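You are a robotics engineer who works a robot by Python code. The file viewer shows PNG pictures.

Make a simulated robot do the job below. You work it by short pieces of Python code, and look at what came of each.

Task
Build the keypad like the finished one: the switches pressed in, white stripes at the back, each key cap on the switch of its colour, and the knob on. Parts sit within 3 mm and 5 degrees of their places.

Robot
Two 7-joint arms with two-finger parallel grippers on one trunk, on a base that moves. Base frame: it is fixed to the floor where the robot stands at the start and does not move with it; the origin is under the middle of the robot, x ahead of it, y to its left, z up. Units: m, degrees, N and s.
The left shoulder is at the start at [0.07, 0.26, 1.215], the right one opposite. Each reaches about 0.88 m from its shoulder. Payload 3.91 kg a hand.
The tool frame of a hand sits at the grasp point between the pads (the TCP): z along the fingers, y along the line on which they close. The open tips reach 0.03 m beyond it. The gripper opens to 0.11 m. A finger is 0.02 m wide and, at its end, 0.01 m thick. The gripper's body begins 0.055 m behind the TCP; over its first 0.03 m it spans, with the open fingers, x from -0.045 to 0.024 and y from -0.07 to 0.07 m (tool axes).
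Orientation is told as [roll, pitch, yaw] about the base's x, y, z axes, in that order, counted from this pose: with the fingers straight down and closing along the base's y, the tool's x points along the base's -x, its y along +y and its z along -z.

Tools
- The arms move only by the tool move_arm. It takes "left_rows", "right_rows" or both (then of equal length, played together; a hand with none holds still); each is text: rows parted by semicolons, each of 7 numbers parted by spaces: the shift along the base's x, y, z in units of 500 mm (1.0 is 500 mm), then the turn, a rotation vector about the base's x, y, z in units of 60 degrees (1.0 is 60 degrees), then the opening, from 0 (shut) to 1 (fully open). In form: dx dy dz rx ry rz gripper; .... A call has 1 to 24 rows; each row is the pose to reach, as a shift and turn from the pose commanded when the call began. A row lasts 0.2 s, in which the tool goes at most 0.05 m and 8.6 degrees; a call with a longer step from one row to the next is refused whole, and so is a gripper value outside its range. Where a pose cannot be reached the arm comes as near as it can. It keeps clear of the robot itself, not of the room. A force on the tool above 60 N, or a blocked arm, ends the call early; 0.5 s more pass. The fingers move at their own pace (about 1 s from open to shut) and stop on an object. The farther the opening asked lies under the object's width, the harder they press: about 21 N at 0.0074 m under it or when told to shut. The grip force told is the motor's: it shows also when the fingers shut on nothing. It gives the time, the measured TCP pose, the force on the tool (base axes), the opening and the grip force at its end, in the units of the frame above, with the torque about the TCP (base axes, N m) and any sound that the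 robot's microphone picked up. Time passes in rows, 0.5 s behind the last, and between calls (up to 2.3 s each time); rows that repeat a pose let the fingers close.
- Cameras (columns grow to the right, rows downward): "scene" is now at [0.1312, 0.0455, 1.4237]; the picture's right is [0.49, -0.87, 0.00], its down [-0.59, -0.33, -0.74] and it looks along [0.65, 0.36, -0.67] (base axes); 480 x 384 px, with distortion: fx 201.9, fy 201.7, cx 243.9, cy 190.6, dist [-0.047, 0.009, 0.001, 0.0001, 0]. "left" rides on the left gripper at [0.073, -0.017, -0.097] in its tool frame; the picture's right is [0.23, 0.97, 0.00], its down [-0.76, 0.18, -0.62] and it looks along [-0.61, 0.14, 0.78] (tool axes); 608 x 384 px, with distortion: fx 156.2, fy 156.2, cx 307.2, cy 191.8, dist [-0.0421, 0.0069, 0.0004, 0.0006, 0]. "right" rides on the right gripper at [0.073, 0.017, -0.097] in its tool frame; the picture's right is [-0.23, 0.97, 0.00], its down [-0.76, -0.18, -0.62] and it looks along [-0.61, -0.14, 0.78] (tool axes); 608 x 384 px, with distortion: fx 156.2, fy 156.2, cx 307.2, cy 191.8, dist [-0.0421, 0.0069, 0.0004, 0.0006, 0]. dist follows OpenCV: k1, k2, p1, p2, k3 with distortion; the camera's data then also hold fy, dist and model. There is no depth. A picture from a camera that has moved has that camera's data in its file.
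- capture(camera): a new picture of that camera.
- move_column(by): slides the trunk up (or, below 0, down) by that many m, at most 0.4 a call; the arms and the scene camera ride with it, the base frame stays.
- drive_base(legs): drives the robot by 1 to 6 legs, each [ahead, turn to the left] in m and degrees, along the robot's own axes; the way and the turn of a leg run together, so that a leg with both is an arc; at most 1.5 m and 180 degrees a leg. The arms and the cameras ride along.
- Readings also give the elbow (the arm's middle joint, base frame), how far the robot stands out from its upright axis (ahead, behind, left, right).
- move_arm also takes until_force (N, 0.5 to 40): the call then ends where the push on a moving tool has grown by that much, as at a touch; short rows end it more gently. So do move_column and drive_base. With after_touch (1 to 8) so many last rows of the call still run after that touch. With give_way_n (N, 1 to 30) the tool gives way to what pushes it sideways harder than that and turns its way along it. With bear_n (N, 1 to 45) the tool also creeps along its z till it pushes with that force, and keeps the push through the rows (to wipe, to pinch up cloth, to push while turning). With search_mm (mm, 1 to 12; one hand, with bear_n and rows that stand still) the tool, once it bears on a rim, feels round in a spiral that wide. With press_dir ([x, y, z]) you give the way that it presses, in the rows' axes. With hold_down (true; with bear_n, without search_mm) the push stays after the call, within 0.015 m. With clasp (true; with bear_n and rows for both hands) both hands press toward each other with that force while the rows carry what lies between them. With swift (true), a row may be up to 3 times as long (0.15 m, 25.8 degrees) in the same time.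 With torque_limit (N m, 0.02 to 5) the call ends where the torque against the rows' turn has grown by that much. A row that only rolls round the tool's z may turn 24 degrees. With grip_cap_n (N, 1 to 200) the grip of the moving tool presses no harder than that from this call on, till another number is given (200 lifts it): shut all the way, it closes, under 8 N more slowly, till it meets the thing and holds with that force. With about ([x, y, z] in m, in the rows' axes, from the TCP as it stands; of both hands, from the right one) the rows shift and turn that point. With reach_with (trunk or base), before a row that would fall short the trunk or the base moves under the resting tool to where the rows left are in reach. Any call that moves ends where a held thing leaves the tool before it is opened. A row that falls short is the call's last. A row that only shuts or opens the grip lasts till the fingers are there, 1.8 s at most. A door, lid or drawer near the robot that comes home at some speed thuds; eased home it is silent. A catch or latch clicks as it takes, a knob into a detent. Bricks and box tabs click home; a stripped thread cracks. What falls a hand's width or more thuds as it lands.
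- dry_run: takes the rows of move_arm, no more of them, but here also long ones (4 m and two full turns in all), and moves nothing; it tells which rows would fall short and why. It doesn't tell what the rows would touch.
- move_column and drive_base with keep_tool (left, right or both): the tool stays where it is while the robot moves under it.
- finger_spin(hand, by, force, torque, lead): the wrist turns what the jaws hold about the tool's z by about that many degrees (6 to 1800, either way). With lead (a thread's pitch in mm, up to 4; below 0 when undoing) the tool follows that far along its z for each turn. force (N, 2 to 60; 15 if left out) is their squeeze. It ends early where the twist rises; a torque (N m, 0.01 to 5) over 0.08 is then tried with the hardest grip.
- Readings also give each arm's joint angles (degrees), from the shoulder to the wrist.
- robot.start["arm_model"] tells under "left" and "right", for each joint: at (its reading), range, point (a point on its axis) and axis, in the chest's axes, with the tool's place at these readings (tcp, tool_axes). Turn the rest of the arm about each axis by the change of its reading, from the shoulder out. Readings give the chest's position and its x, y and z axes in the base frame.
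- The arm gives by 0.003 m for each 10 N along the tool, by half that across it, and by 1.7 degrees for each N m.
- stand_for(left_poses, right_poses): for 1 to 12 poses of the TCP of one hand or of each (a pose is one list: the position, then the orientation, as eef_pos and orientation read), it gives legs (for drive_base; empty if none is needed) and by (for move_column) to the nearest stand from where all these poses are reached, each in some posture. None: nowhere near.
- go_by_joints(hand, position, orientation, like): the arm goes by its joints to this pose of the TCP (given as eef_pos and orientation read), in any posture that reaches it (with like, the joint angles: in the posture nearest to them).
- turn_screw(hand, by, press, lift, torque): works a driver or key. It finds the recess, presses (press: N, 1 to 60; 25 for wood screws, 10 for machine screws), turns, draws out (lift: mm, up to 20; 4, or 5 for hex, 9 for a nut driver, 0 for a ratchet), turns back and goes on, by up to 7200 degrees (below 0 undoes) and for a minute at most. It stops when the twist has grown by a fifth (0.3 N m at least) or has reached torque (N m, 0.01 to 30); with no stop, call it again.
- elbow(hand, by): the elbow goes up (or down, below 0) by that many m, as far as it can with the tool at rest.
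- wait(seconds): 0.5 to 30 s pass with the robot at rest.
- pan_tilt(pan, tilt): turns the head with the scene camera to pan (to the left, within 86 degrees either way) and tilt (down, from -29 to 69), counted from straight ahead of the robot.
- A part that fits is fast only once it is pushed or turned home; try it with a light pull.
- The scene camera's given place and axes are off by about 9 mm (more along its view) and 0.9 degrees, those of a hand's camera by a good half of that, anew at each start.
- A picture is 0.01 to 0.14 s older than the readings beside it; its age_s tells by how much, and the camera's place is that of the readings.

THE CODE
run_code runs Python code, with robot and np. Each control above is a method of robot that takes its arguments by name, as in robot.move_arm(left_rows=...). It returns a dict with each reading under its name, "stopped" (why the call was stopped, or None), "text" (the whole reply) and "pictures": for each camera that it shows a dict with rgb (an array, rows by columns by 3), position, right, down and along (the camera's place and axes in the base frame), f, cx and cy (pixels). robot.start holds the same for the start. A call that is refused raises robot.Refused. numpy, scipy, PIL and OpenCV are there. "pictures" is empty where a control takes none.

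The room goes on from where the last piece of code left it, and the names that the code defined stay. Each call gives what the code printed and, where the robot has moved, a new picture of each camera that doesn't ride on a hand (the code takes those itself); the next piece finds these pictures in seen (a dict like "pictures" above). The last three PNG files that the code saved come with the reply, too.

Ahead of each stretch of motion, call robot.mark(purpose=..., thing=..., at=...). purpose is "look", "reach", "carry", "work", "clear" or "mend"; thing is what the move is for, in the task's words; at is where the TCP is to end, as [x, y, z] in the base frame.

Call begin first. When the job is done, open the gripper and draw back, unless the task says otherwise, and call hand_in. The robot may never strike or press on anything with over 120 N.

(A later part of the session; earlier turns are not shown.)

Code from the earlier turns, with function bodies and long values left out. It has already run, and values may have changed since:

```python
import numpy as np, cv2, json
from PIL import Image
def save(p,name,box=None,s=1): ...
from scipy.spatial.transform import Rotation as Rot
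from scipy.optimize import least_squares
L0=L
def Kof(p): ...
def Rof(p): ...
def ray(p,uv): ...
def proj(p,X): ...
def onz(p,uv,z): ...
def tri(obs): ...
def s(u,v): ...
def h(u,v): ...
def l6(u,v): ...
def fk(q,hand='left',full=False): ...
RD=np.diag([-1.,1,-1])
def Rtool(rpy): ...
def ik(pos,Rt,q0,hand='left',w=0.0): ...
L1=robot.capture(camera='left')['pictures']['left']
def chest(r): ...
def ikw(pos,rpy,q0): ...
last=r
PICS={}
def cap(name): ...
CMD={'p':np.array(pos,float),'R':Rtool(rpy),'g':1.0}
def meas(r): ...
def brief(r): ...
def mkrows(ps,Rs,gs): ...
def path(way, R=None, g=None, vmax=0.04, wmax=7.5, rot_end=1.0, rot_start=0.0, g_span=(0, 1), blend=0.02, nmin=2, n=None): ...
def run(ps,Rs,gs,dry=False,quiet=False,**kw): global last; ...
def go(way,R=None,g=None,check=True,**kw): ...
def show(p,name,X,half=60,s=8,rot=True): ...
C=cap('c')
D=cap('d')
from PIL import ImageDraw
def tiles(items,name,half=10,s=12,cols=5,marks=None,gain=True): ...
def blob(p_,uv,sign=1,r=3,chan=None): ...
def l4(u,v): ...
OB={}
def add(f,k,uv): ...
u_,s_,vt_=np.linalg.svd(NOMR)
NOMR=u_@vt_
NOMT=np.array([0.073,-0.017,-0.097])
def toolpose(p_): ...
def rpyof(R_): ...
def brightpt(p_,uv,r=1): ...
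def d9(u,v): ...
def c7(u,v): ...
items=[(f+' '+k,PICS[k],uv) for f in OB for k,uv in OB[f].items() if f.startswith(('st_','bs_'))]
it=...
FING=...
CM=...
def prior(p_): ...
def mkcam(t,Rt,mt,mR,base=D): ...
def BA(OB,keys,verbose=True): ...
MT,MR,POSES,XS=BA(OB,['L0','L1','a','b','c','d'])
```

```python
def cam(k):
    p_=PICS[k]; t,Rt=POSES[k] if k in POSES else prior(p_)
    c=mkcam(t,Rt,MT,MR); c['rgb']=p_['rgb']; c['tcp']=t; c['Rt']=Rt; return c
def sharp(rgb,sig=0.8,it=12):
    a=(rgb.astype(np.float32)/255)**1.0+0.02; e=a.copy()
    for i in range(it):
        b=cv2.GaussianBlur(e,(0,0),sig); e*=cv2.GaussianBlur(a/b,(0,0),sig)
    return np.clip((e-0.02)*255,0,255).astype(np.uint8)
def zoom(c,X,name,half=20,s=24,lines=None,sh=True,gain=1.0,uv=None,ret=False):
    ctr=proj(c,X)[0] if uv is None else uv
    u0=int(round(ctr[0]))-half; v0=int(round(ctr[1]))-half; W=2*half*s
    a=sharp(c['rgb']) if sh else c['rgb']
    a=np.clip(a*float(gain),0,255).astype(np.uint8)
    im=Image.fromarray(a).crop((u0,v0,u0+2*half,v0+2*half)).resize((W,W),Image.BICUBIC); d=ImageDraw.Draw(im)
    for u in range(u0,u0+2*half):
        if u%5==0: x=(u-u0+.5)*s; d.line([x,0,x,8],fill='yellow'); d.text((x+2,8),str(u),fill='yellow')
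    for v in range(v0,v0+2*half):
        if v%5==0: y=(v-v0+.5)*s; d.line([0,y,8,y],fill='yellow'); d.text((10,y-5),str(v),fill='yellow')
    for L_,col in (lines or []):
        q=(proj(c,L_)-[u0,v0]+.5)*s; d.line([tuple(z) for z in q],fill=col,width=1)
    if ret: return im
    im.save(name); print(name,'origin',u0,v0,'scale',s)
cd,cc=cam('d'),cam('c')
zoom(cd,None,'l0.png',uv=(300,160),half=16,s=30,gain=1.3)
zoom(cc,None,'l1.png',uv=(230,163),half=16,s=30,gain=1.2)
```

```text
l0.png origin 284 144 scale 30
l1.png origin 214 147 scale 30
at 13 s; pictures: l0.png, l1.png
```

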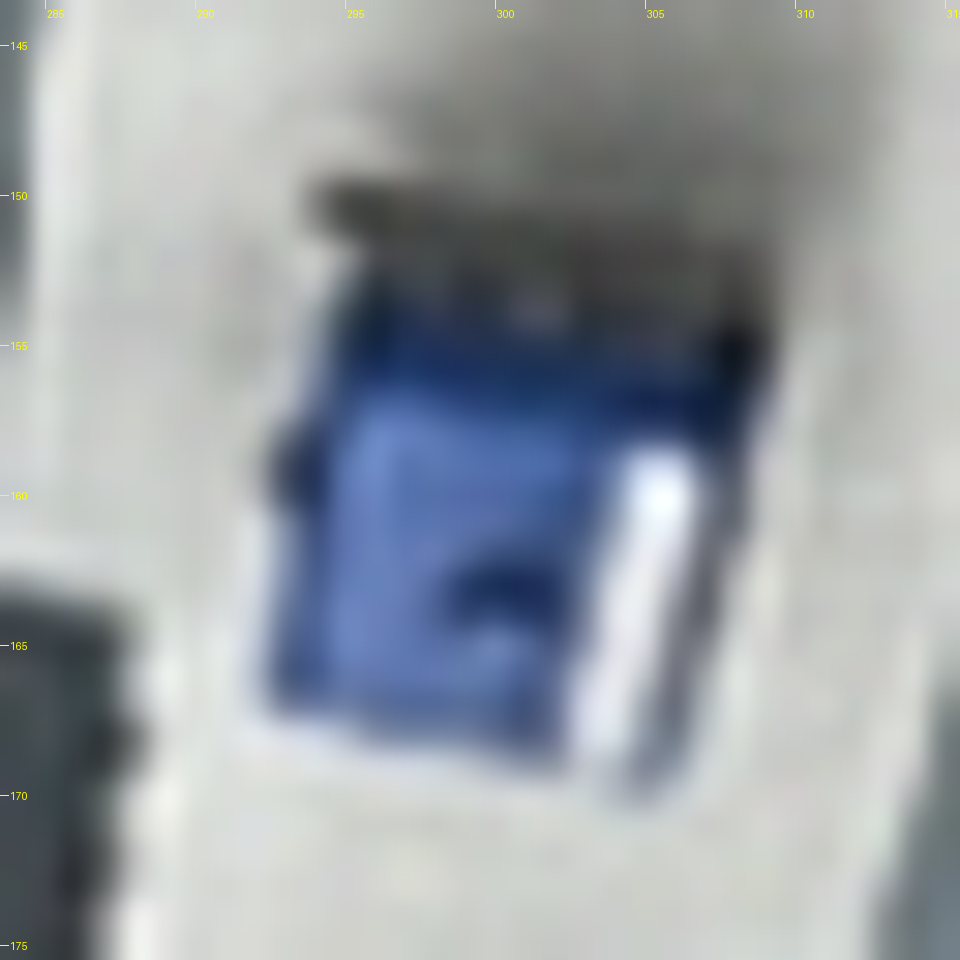

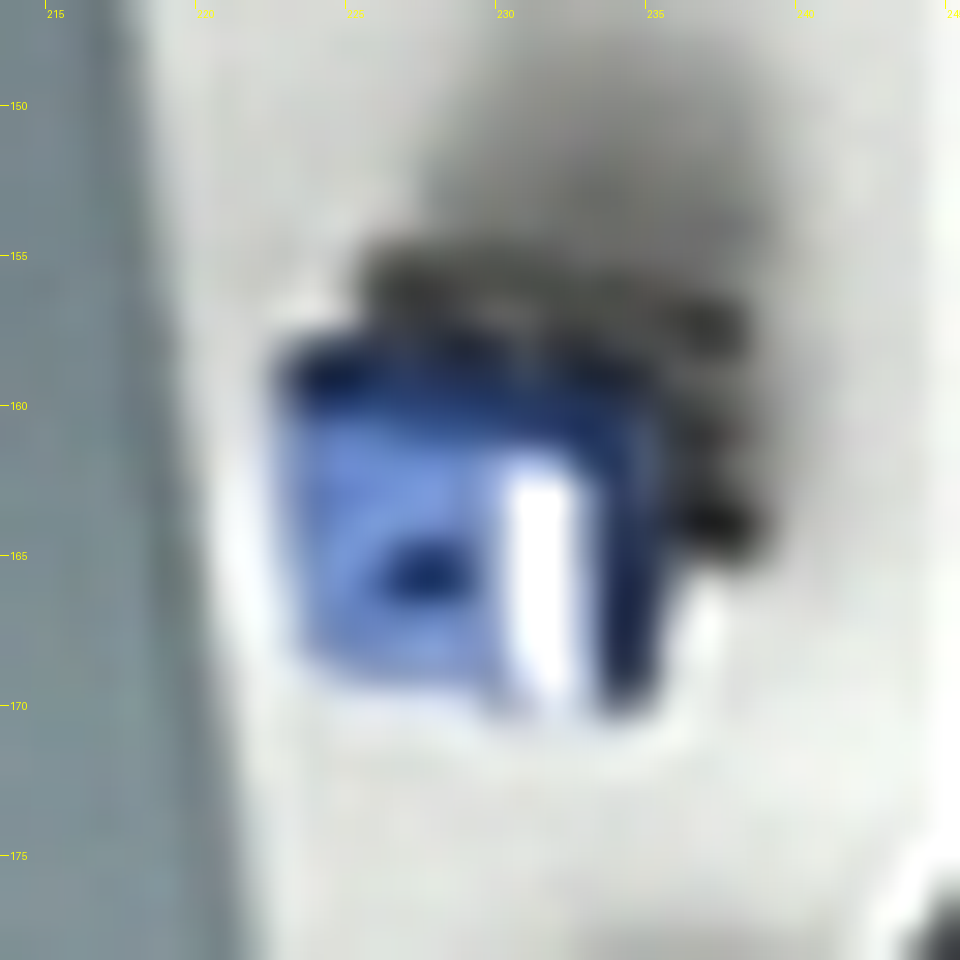

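```python
def z30(o,U,V,s=30): return np.array([o[0]+U/s-.5,o[1]+V/s-.5])
od,oc=(284,144),(214,147)
for nm,a,b in [('stem dark',(505,590),(430,577)),('stripe left end',(660,448),(540,455)),('stripe right end',(598,775),(548,705)),('top near-left',(325,385),(275,400)),('top near-right',(262,712),(300,668)),('top far-left',(745,455),(603,468)),('top far-right',(675,800),(600,712)),
    ('blue low near-left',(345,275),(285,335)),('blue low far-left',(778,345),(660,400)),('nest base near-left',(315,178),(358,240)),('nest base far-left',(782,255),(752,300))]:
    X,e=tri([(cd,z30(od,*a)),(cc,z30(oc,*b))]); print(nm,X.round(4),e)
for f in ('st_nl','st_fl'): print(f,XS[f])
# strip direction
for nm,uv in (('fl',d9(508,186)),('fr',d9(250,1088)),('nl',d9(168,106)),('n-mid',d9(120,470)),('stem b',z30(od,505,590)),('stem g',d9(207,800)),('stem r',d9(156,1028))):
    print(nm,onz(cd,uv,0.863 if 'stem' not in nm else 0.88).round(4))
```

```text
stem dark [0.4963 0.2383 0.8825] [array([0. , 0.4]), array([-0. , -0.3])]
stripe left end [0.4984 0.245  0.8798] [array([0. , 0.1]), array([-0. , -0.1])]
stripe right end [0.5029 0.2339 0.882 ] [array([0. , 0.1]), array([-0., -0.])]
top near-left [0.4873 0.2407 0.8795] [array([-0. , -0.1]), array([0. , 0.1])]
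top near-right [0.492  0.2283 0.8802] [array([0. , 0.3]), array([-0. , -0.2])]
top far-left [0.501  0.2464 0.8802] [array([0. , 0.3]), array([-0. , -0.2])]
top far-right [0.5053 0.2353 0.883 ] [array([ 0. , -0.2]), array([0. , 0.1])]
blue low near-left [0.4863 0.2436 0.878 ] [array([0. , 0.3]), array([-0. , -0.2])]
blue low far-left [0.5012 0.2483 0.8754] [array([0. , 0.7]), array([-0.1, -0.5])]
nest base near-left [0.4853 0.2415 0.8663] [array([0., 0.]), array([-0., -0.])]
nest base far-left [0.5019 0.2476 0.8644] [array([0. , 0.2]), array([-0. , -0.1])]
st_nl [0.46567085 0.26261818 0.86233293]
st_fl [0.50274009 0.2767698  0.86317939]
fl [0.5028 0.2768 0.863 ]
fr [0.5634 0.1185 0.863 ]
nl [0.4656 0.2629 0.863 ]
n-mid [0.4825 0.2197 0.863 ]
stem b [0.4966 0.2375 0.88  ]
stem g [0.5146 0.1898 0.88  ]
stem r [0.5321 0.1427 0.88  ]
at 13 s; pictures: none, as the robot has not moved
```

```python
YAW=-69.3
def cap(name,cmd=True):
    p=robot.capture(camera='left')['pictures']['left']; p['tcp']=np.array(last['left_eef_pos']); p['rpy']=np.array(last['left_orientation']); p['w']=last['left_grip_width']
    p['cmd']=(CMD['p'].copy(),CMD['R'].copy()) if cmd else None
    PICS[name]=p; t,_=toolpose(p); print(name,'cam-tcp',t.round(4),'read',p['tcp'],'cmd',CMD['p'].round(4),'rpy',rpyof(prior(p)[1]).round(2)); return cam(name)
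robot.mark(purpose='reach',thing='blue switch',at=[0.4966,0.2377,0.9065])
go([[0.4966,0.2377,0.922],[0.4966,0.2377,0.9065]],Rtool([0,0,YAW]),g=0.25,vmax=0.012,blend=0.008)
ce=cap('e')
zoom(ce,[0.4966,0.2377,0.878],'l0.png',half=24,s=20,gain=1.3)
```

```text
3 rows: every row is in reach
{'clock': 14.7, 'stopped': None, 'left_eef_pos': [0.4945, 0.2377, 0.9069], 'left_orientation': [-0.1, 0.1, -69.4], 'left_ft_force': [-0.3, -0.2, 0.1], 'left_wrist_torque': [0.0, 0.02, -0.01], 'left_grip_width': 0.0277, 'left_grip_force': 0.1, 'left_joint angles': [104.9, 32.8, -124.3, 133.0, -62.3, -7.6, 115.1]}
  >> left joints allow a turn about the tool's z of: [280.0, -50.0]
e cam-tcp [0.4958 0.2386 0.9053] read [0.4945 0.2377 0.9069] cmd [0.4966 0.2377 0.9065] rpy [-1.300e-01  6.000e-02 -6.938e+01]
l0.png origin 282 154 scale 20
at 15 s; pictures: scene, l0.png
```

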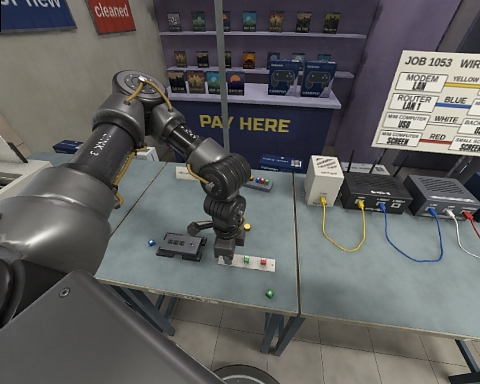

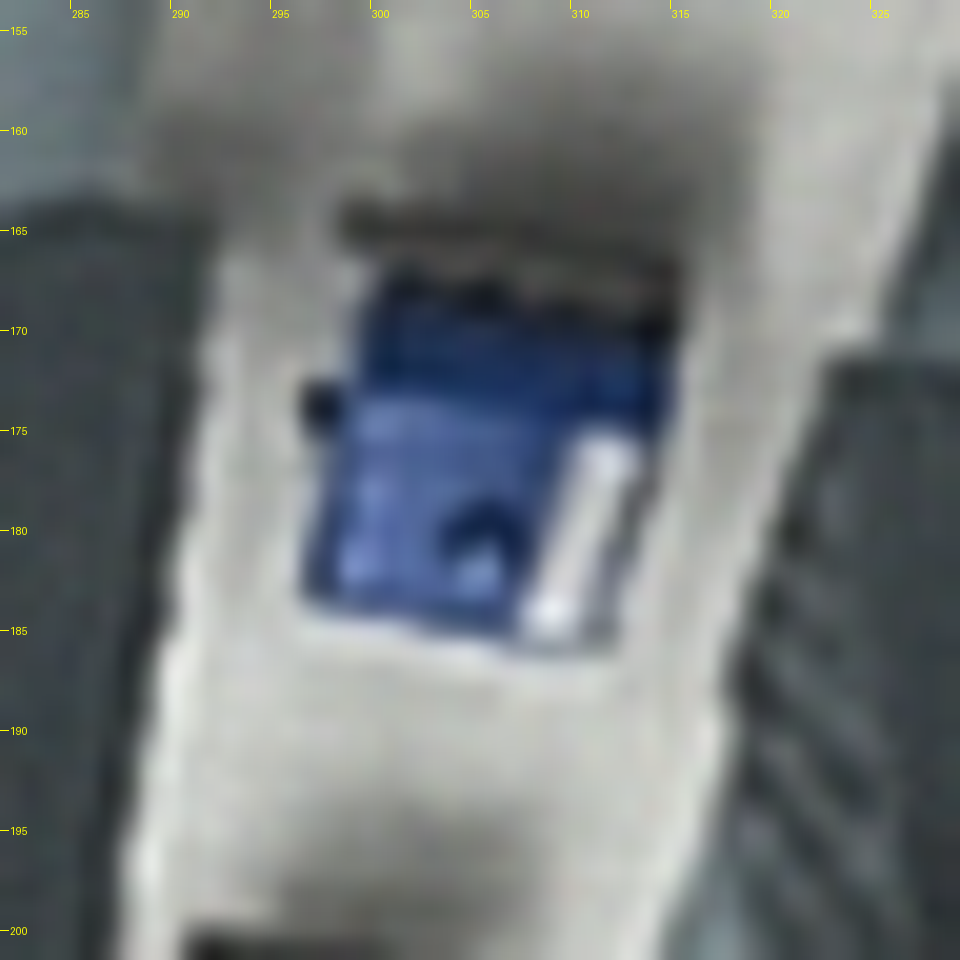

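```python
oe=(282,154)
def intool(c,X): return (c['Rt'].T@(np.array(X)-c['tcp'])*1000).round(1)
for nm,a,b,c_ in [('stripe left end',(660,448),(540,455),(608,432)),('stripe right end',(598,775),(548,705),(548,640)),('top near-left',(325,385),(275,400),(345,392)),('top near-right',(262,712),(300,668),(300,606)),('top far-left',(745,455),(603,468),(662,440)),('top far-right',(675,800),(600,712),(612,662)),
    ('blue low near-left',(345,275),(285,335),(372,280)),('blue low far-left',(778,345),(660,400),(685,338)),('nest base near-left',(315,178),(358,240),(345,198)),('nest base far-left',(782,255),(752,300),(690,262))]:
    X,e=tri([(cd,z30(od,*a)),(cc,z30(oc,*b)),(ce,z30(oe,*c_,20))]); print(nm,X.round(4),intool(ce,X),e,'at .881',intool(ce,onz(ce,z30(oe,*c_,20),0.881)))
def boxl(c,yaw,hx,hy,z0,z1,col):
    Rz=Rot.from_euler('z',yaw,degrees=True).as_matrix()
    def P(a,b,z): return np.array([c[0],c[1],0])+Rz@np.array([a*hx,b*hy,z])
    sq=[(-1,-1),(1,-1),(1,1),(-1,1),(-1,-1)]
    L_=[([P(a,b,z) for a,b in sq],col) for z in {z0,z1}]
    if z0!=z1: L_+=[([P(a,b,z0),P(a,b,z1)],col) for a,b in sq[:4]]
    return L_
ln=boxl([0.4966,0.2377],YAW,0.0072,0.0072,0.8745,0.881,'red')
ims=[zoom(c_,[0.4966,0.2377,0.878],None,half=16,s=14,gain=1.3,lines=ln,ret=True) for c_ in (cc,cd,ce)]
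def hcat(ims,name):
    out=Image.new('RGB',(sum(i.width for i in ims),max(i.height for i in ims))); x=0
    for i in ims: out.paste(i,(x,0)); x+=i.width
    out.save(name)
hcat(ims,'l0.png')
```

```text
stripe left end [0.4984 0.2447 0.8799] [ 5.3  5.  26.4] [array([-0.1,  0.4]), array([-0.1,  0.1]), array([ 0.2, -0.5])] at .881 [ 5.3  4.8 25.2]
stripe right end [0.5028 0.2333 0.8811] [-7.   5.1 25.1] [array([-0.4,  0. ]), array([ 0. , -0.1]), array([0.4, 0.1])] at .881 [-7.   4.8 25.2]
top near-left [0.4872 0.2399 0.8792] [ 4.7 -7.1 27.1] [array([-0.4,  0.3]), array([-0.1,  0.4]), array([ 0.6, -0.9])] at .881 [ 4.7 -7.6 25.3]
top near-right [0.4919 0.2277 0.8797] [-8.4 -7.  26.6] [array([-0.3,  0.4]), array([-0. , -0.1]), array([ 0.4, -0.2])] at .881 [-7.7 -7.4 25.2]
top far-left [0.501  0.2458 0.8798] [ 5.4  7.8 26.4] [array([-0.3,  0.5]), array([-0.1, -0. ]), array([ 0.4, -0.5])] at .881 [ 5.5  7.3 25.2]
top far-right [0.5053 0.2349 0.8825] [-6.3  8.  23.7] [array([-0.2, -0.2]), array([0. , 0.2]), array([ 0.2, -0.1])] at .881 [-7.5  8.1 25.2]
blue low near-left [0.4861 0.2432 0.8772] [ 8.2 -7.  29.1] [array([-0.2,  0.1]), array([ 0. , -0.4]), array([0.2, 0.4])] at .881 [10.8 -7.5 25.3]
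blue low far-left [0.5011 0.2478 0.8744] [ 7.2  8.6 31.8] [array([-0.3,  0.6]), array([-0. , -0.6]), array([0.4, 0.2])] at .881 [11.   7.  25.2]
nest base near-left [0.4852 0.2412 0.8659] [ 6.6 -8.5 40.4] [array([-0.2,  0.1]), array([-0.,  0.]), array([ 0.2, -0.1])] at .881 [14.6 -9.5 25.3]
nest base far-left [0.5019 0.2474 0.8644] [ 6.5  9.3 41.9] [array([-0.1,  0.3]), array([-0.,  0.]), array([ 0.2, -0.4])] at .881 [14.9  6.2 25.2]
at 15 s; pictures: l0.png
```

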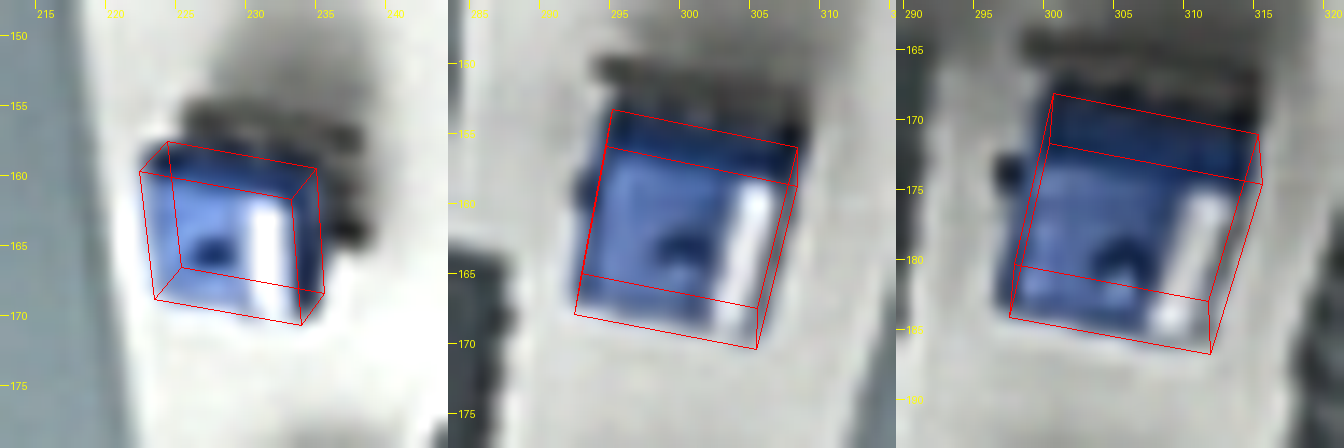

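```python
def grip(g,**kw): return run([CMD['p']],[CMD['R']],[g],**kw)
grip(0.0)
cf=cap('f')
zoom(cf,[0.4966,0.2377,0.878],'l0.png',half=24,s=20,gain=1.3)
```

```text
{'clock': 15.5, 'stopped': None, 'left_eef_pos': [0.4947, 0.2376, 0.9068], 'left_orientation': [-0.1, 0.1, -69.4], 'left_ft_force': [-0.7, -1.0, 0.4], 'left_wrist_torque': [0.02, 0.01, 0.02], 'left_grip_width': 0.0146, 'left_grip_force': 21.2, 'left_joint angles': [104.9, 32.8, -124.3, 132.9, -62.3, -7.6, 115.0]}
  >> left joints allow a turn about the tool's z of: [280.0, -50.0]
f cam-tcp [0.496  0.2385 0.9052] read [0.4947 0.2376 0.9068] cmd [0.4966 0.2377 0.9065] rpy [ -0.13   0.07 -69.38]
l0.png origin 282 154 scale 20
at 16 s; pictures: scene, l0.png
```

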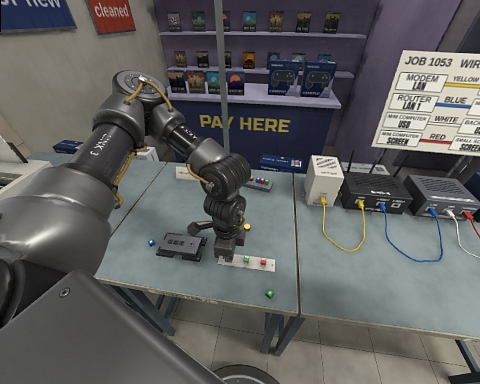

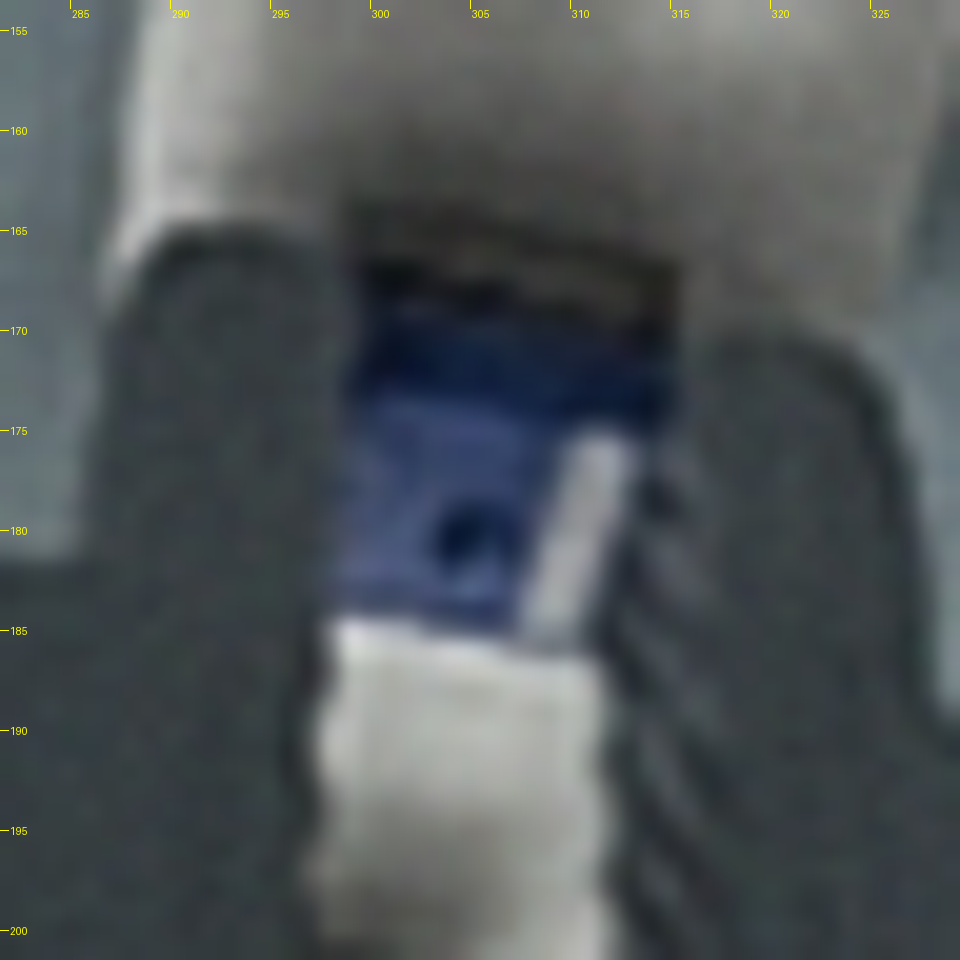

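```python
cL1=cam('L1'); cL0=cam('L0')
for nm,obs in [('plate nr',[(cc,c7(142,108)),(cd,h(634,62)),(cL1,l4(527,179))]),('plate fr',[(cc,c7(567,200)),(cd,h(790,112)),(cL1,l4(557,301))]),
   ('shaft top',[(cc,(191+352/8-.5,-43+760/8-.5)),(cL1,l4(580,238))]),('nut',[(cc,(191+390/8-.5,-43+772/8-.5)),(cd,h(741,3))])]:
    X,e=tri(obs); print(nm,X.round(4),e)
for zp in (0.876,0.878,0.880):
    print(zp,[onz(cL1,l4(*uv),zp).round(4) for uv in ((642,226),(677,220),(713,214))])
    print([onz(cc,(191+u/8-.5,-43+v/8-.5),zp).round(4) for u,v in ((322,437),(412,462),(458,452))])
print([onz(cL1,l4(*uv),0.878).round(4) for uv in ((527,179),(749,141),(760,271),(557,301))])
```

```text
plate nr [0.4514 0.3301 0.8818] [array([ 0.3, -0.7]), array([-0.7, -0.4]), array([-0.3,  0.2])]
plate fr [0.5068 0.351  0.8813] [array([-0.3,  0.1]), array([-0.2,  0.3]), array([0.2, 0.1])]
shaft top [0.4702 0.3615 0.8924] [array([ 0.2, -0.4]), array([-0.2, -0. ])]
nut [0.4713 0.3606 0.8818] [array([0.5, 1.2]), array([ 0. , -2.1])]
0.876 [array([0.4601, 0.3914, 0.876 ]), array([0.4532, 0.4092, 0.876 ]), array([0.4462, 0.4274, 0.876 ])]
[array([0.4532, 0.3834, 0.876 ]), array([0.4619, 0.3867, 0.876 ]), array([0.4659, 0.3901, 0.876 ])]
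0.878 [array([0.4598, 0.3915, 0.878 ]), array([0.4529, 0.4093, 0.878 ]), array([0.446 , 0.4274, 0.878 ])]
[array([0.454 , 0.3834, 0.878 ]), array([0.4627, 0.3867, 0.878 ]), array([0.4665, 0.39  , 0.878 ])]
0.88 [array([0.4595, 0.3917, 0.88  ]), array([0.4527, 0.4093, 0.88  ]), array([0.4458, 0.4273, 0.88  ])]
[array([0.4548, 0.3834, 0.88  ]), array([0.4634, 0.3867, 0.88  ]), array([0.4672, 0.3899, 0.88  ])]
[array([0.4513, 0.3299, 0.878 ]), array([0.4108, 0.4377, 0.878 ]), array([0.467, 0.459, 0.878]), array([0.5075, 0.35  , 0.878 ])]
at 16 s; pictures: none, as the robot has not moved
```

```python
robot.mark(purpose='carry',thing='blue switch',at=[0.4592,0.3927,0.912])
p0=CMD['p'].copy()
go([p0+[0,0,0.048],[0.4592,0.3927,0.955],[0.4592,0.3927,0.934]],vmax=0.025,blend=0.022)
cg=cap('g')
save(PICS['g'],'l1.png',(220,80,400,220),6)
zoom(cg,None,'l0.png',uv=(305,162),half=30,s=16,gain=1.3)
```

```text
12 rows: every row is in reach
{'clock': 18.3, 'stopped': None, 'left_eef_pos': [0.4584, 0.3931, 0.9343], 'left_orientation': [-0.2, 0.1, -69.4], 'left_ft_force': [0.7, -0.1, -0.2], 'left_wrist_torque': [-0.01, 0.01, -0.01], 'left_grip_width': 0.0146, 'left_grip_force': 20.5, 'left_joint angles': [117.0, 63.4, -130.9, 137.0, -70.4, -3.5, 89.4]}
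  >> left joints allow a turn about the tool's z of: [260.0, -80.0]
g cam-tcp [0.4589 0.3913 0.9343] read [0.4584 0.3931 0.9343] cmd [0.4592 0.3927 0.934 ] rpy [ -0.13   0.09 -69.43]
l0.png origin 275 132 scale 16
at 18 s; pictures: scene, l1.png, l0.png
```

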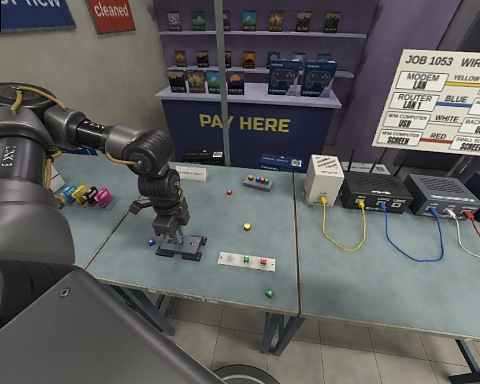

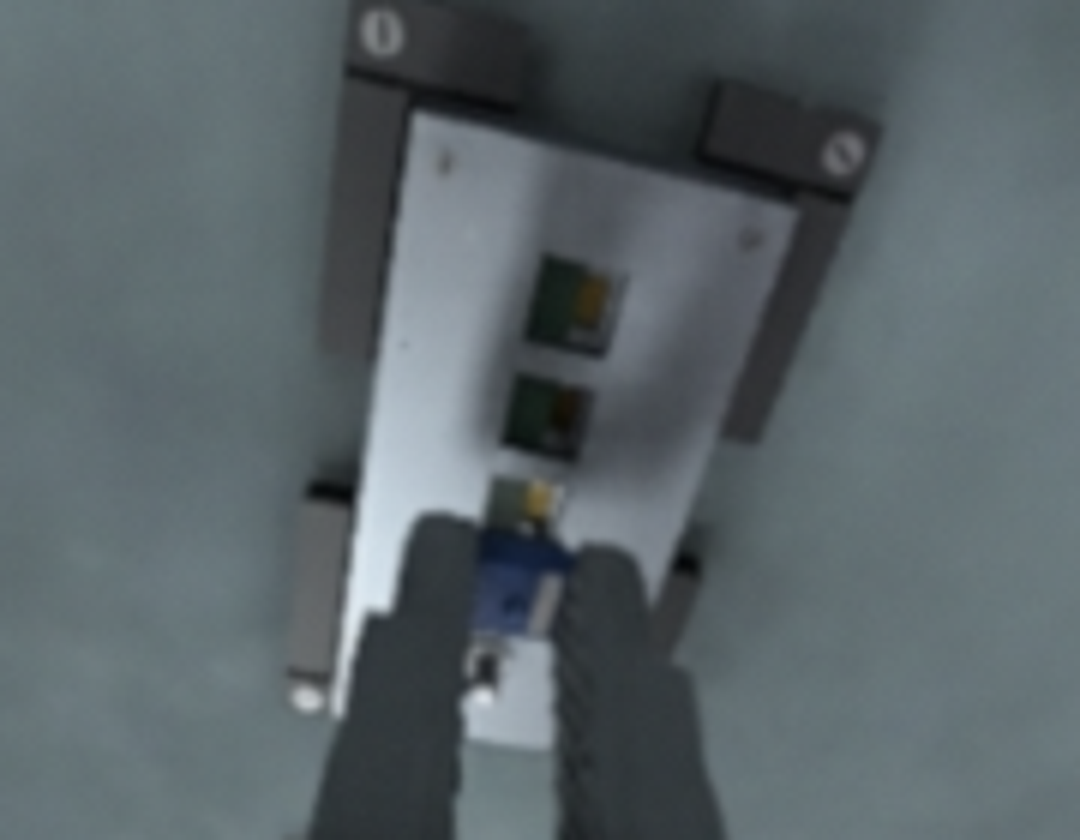

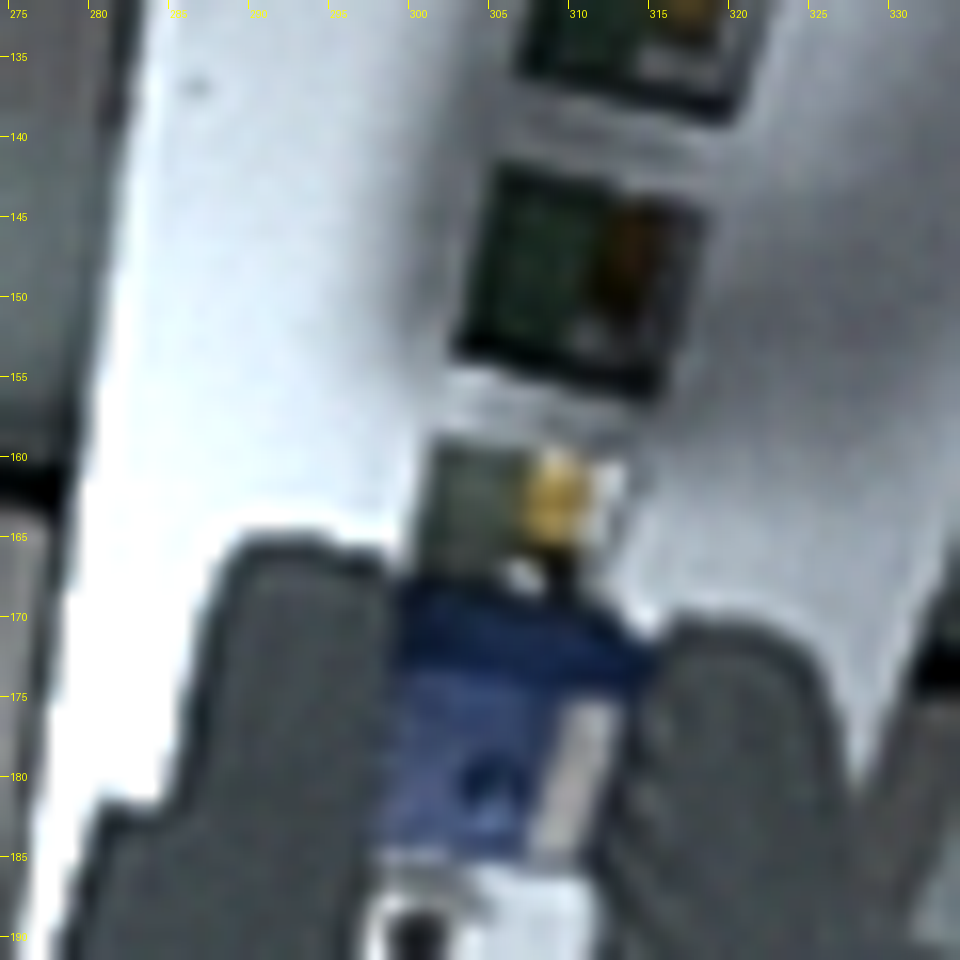

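```python
def g6(u,v): return (220+u/6-.5,80+v/6-.5)
add('bs_nl','g',blob(PICS['g'],g6(381,32),1,4)); add('bs_fl','g',blob(PICS['g'],g6(842,153),1,4)); add('bs_nr','g',blob(PICS['g'],g6(307,696),1,2))
add('pl_nl','g',g6(414,108)); add('pl_fl','g',g6(798,207)); add('pl_nl','L1',l4(749,141)); add('pl_fl','L1',l4(760,271))
add('pl_nr','c',c7(142,108)); add('pl_nr','d',h(634,62)); add('pl_nr','L1',l4(527,179)); add('pl_fr','c',c7(567,200)); add('pl_fr','d',h(790,112)); add('pl_fr','L1',l4(557,301))
add('shaft','g',g6(483,692)); add('shaft','c',(191+352/8-.5,-43+760/8-.5))
if 'st_nr' in OB: del OB['st_nr']
# further points in e
zoom(cg,None,'l0.png',uv=(312,145),half=26,s=18,gain=1.5)
ims=[zoom(cg,None,None,uv=g6(*uv),half=10,s=20,gain=1.3,ret=True) for uv in ((414,108),(798,207),(483,680))]
hcat(ims,'l1.png')
save(PICS['e'],'l2.png',(230,40,430,240),5)
```

```text
l0.png origin 286 119 scale 18
at 18 s; pictures: l0.png, l1.png, l2.png
```

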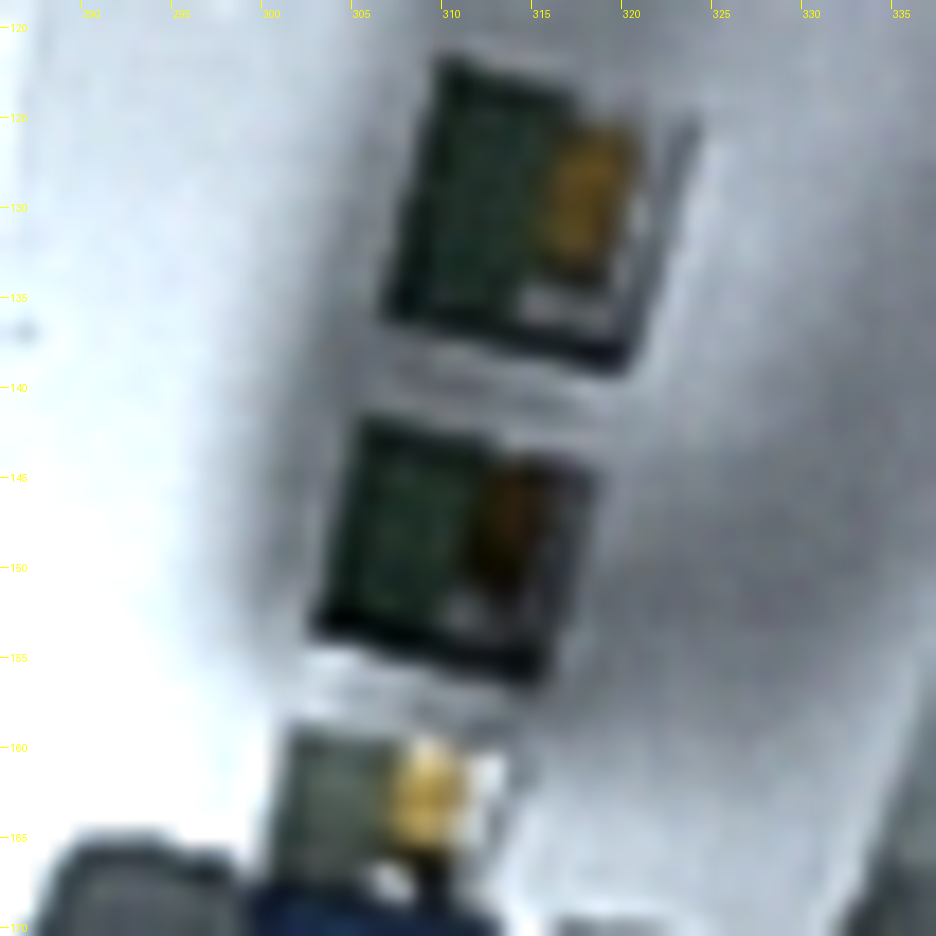

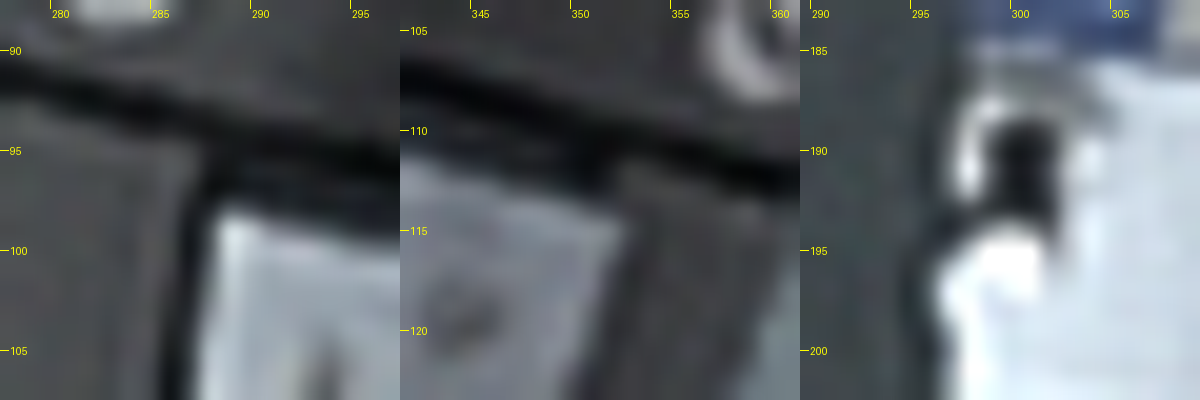

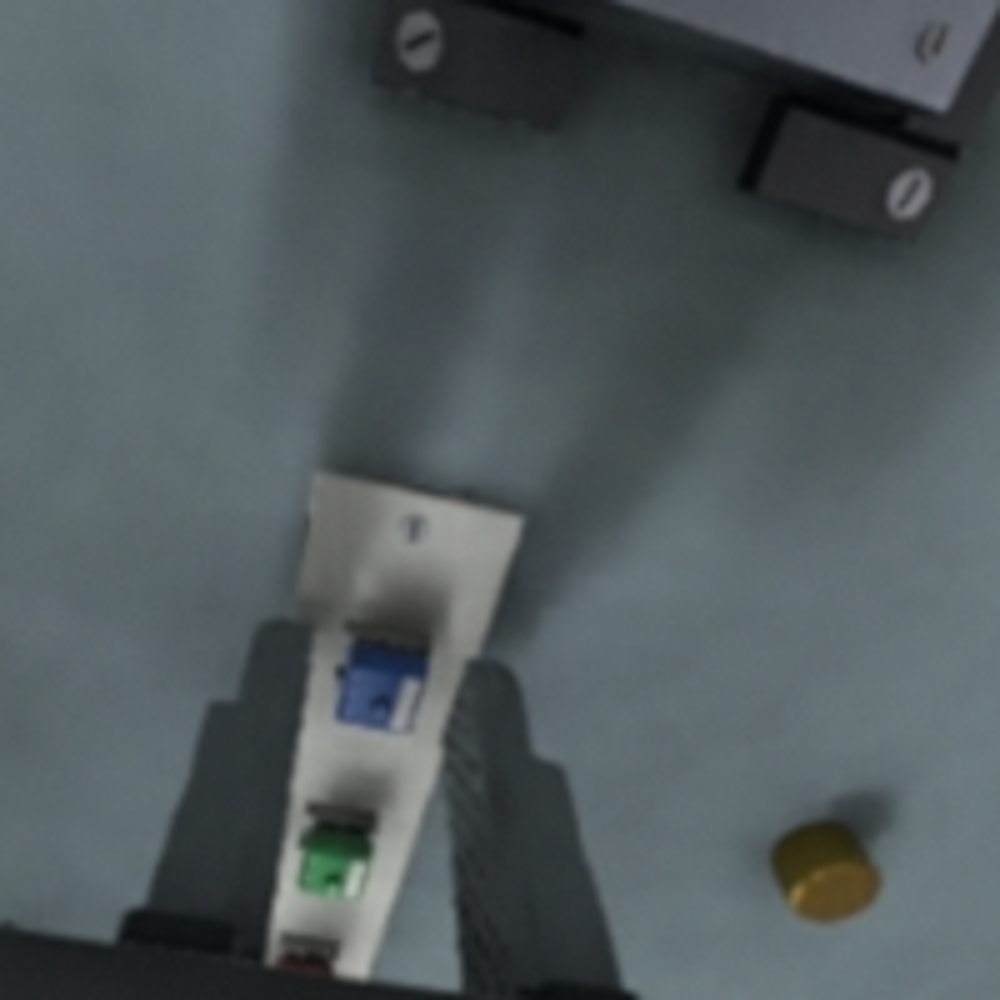

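```python
from scipy.ndimage import map_coordinates, gaussian_filter1d
def e5(u,v): return (230+u/5-.5,40+v/5-.5)
add('bs_nr','e',blob(PICS['e'],e5(419,41),1,7)); add('bs_fr','e',blob(PICS['e'],e5(910,194),1,7)); add('ss_l','e',e5(416,528))
add('shaft','g',(299.8,195.8))
for f in list(OB):
    if f.startswith(('st_','pl_')): del OB[f]
def edgepts(c,A_,B_,t0=0.08,t1=0.92,w=2.0,chan=None,sign=0,step=1.0,ming=3):
    g=c['rgb'].astype(float); g=g.mean(2) if chan is None else g@np.array(chan,float)
    A_=np.array(A_);B_=np.array(B_); n=max(3,int(np.linalg.norm(np.diff(proj(c,[A_+(B_-A_)*t0,A_+(B_-A_)*t1]),axis=0))/step)); out=[]
    for t in np.linspace(t0,t1,n):
        q=proj(c,[A_+(B_-A_)*t,A_+(B_-A_)*(t+1e-3)]); d=q[1]-q[0]; d/=np.linalg.norm(d); nn=np.array([-d[1],d[0]])
        if not(3<q[0][0]<604 and 3<q[0][1]<380): continue
        ss=np.arange(-w-1.5,w+1.51,0.1); pr=np.mean([map_coordinates(g,[q[0][1]+ss*nn[1]+k*d[1],q[0][0]+ss*nn[0]+k*d[0]],order=3,mode='nearest',prefilter=False) for k in(-.5,0,.5)],0)
        gr=gaussian_filter1d(pr,2,order=1)*10; sc=(np.abs(gr) if sign==0 else gr*sign).copy(); sc[np.abs(ss)>w]=0; i=sc.argmax()
        if sc[i]>ming and abs(ss[i])<w-0.05: out.append(q[0]+ss[i]*nn)
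    return np.array(out).reshape(-1,2)
def rect(par):
    cx,cy,z,yaw,hx,hy=par; Rz=Rot.from_euler('z',yaw,degrees=True).as_matrix()
    # x of the rectangle runs to the right (along the row), y to the back
    return {k:np.array([cx,cy,z])+Rz@np.array([a*hx,b*hy,0]) for k,(a,b) in {'nl':(-1,-1),'nr':(1,-1),'fr':(1,1),'fl':(-1,1)}.items()}
SIDE={'n':('nl','nr'),'r':('nr','fr'),'f':('fr','fl'),'l':('fl','nl')}
RECT={'plate':np.array([0.4590,0.3945,0.881,-69.4,0.0575,0.0298]),'strip':np.array([0.5145,0.1905,0.863,-69.2,0.085,0.02])}
EDG=[]
def addedge(m,side,k,t0=0.08,t1=0.92,**kw):
    R_=rect(RECT[m]); a,b=SIDE[side]; pts=edgepts(cam(k),R_[a],R_[b],t0,t1,**kw); EDG.append((m,side,k,pts)); return pts
def drawpts(k,name,box,s):
    im=Image.fromarray(PICS[k]['rgb']).crop(box); im=im.resize((im.width*s,im.height*s),Image.BICUBIC); d=ImageDraw.Draw(im)
    for m,side,kk,pts in EDG:
        if kk==k:
            for q in pts: x,y=(q-box[:2]+.5)*s; d.ellipse([x-1,y-1,x+1,y+1],fill='red')
    return im
def collect():
    EDG.clear()
    addedge('plate','l','g'); addedge('plate','n','g',0.05,0.38);addedge('plate','n','g',0.45,0.9); addedge('plate','f','g',0.3,0.95); addedge('plate','r','g',0.42,0.62)
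    addedge('plate','r','c');addedge('plate','n','c',0.62,0.95);addedge('plate','f','c',0.05,0.5)
    addedge('plate','r','d');addedge('plate','n','d',0.8,0.96);addedge('plate','f','d',0.04,0.25)
    addedge('plate','r','e',0.3,0.92);addedge('plate','f','e',0.04,0.2)
    for sd in 'nrfl': addedge('plate',sd,'L1'); addedge('strip',sd,'L1')
    addedge('strip','l','c');addedge('strip','n','c',0.03,0.55);addedge('strip','f','c',0.78,0.97)
    addedge('strip','l','d');addedge('strip','n','d',0.03,0.18);addedge('strip','f','d',0.03,0.97);addedge('strip','r','d',0.5,0.92)
    addedge('strip','l','e');addedge('strip','n','e',0.02,0.12);addedge('strip','f','e',0.87,0.98)
collect()
hcat([drawpts('g',0,(260,90,370,220),5),drawpts('c',0,(190,0,300,220),4)],'l0.png')
hcat([drawpts('d',0,(270,0,430,240),3),drawpts('e',0,(270,0,450,240),3),drawpts('L1',0,(160,60,330,130),3)],'l1.png')
```

```text
at 18 s; pictures: l0.png, l1.png
```

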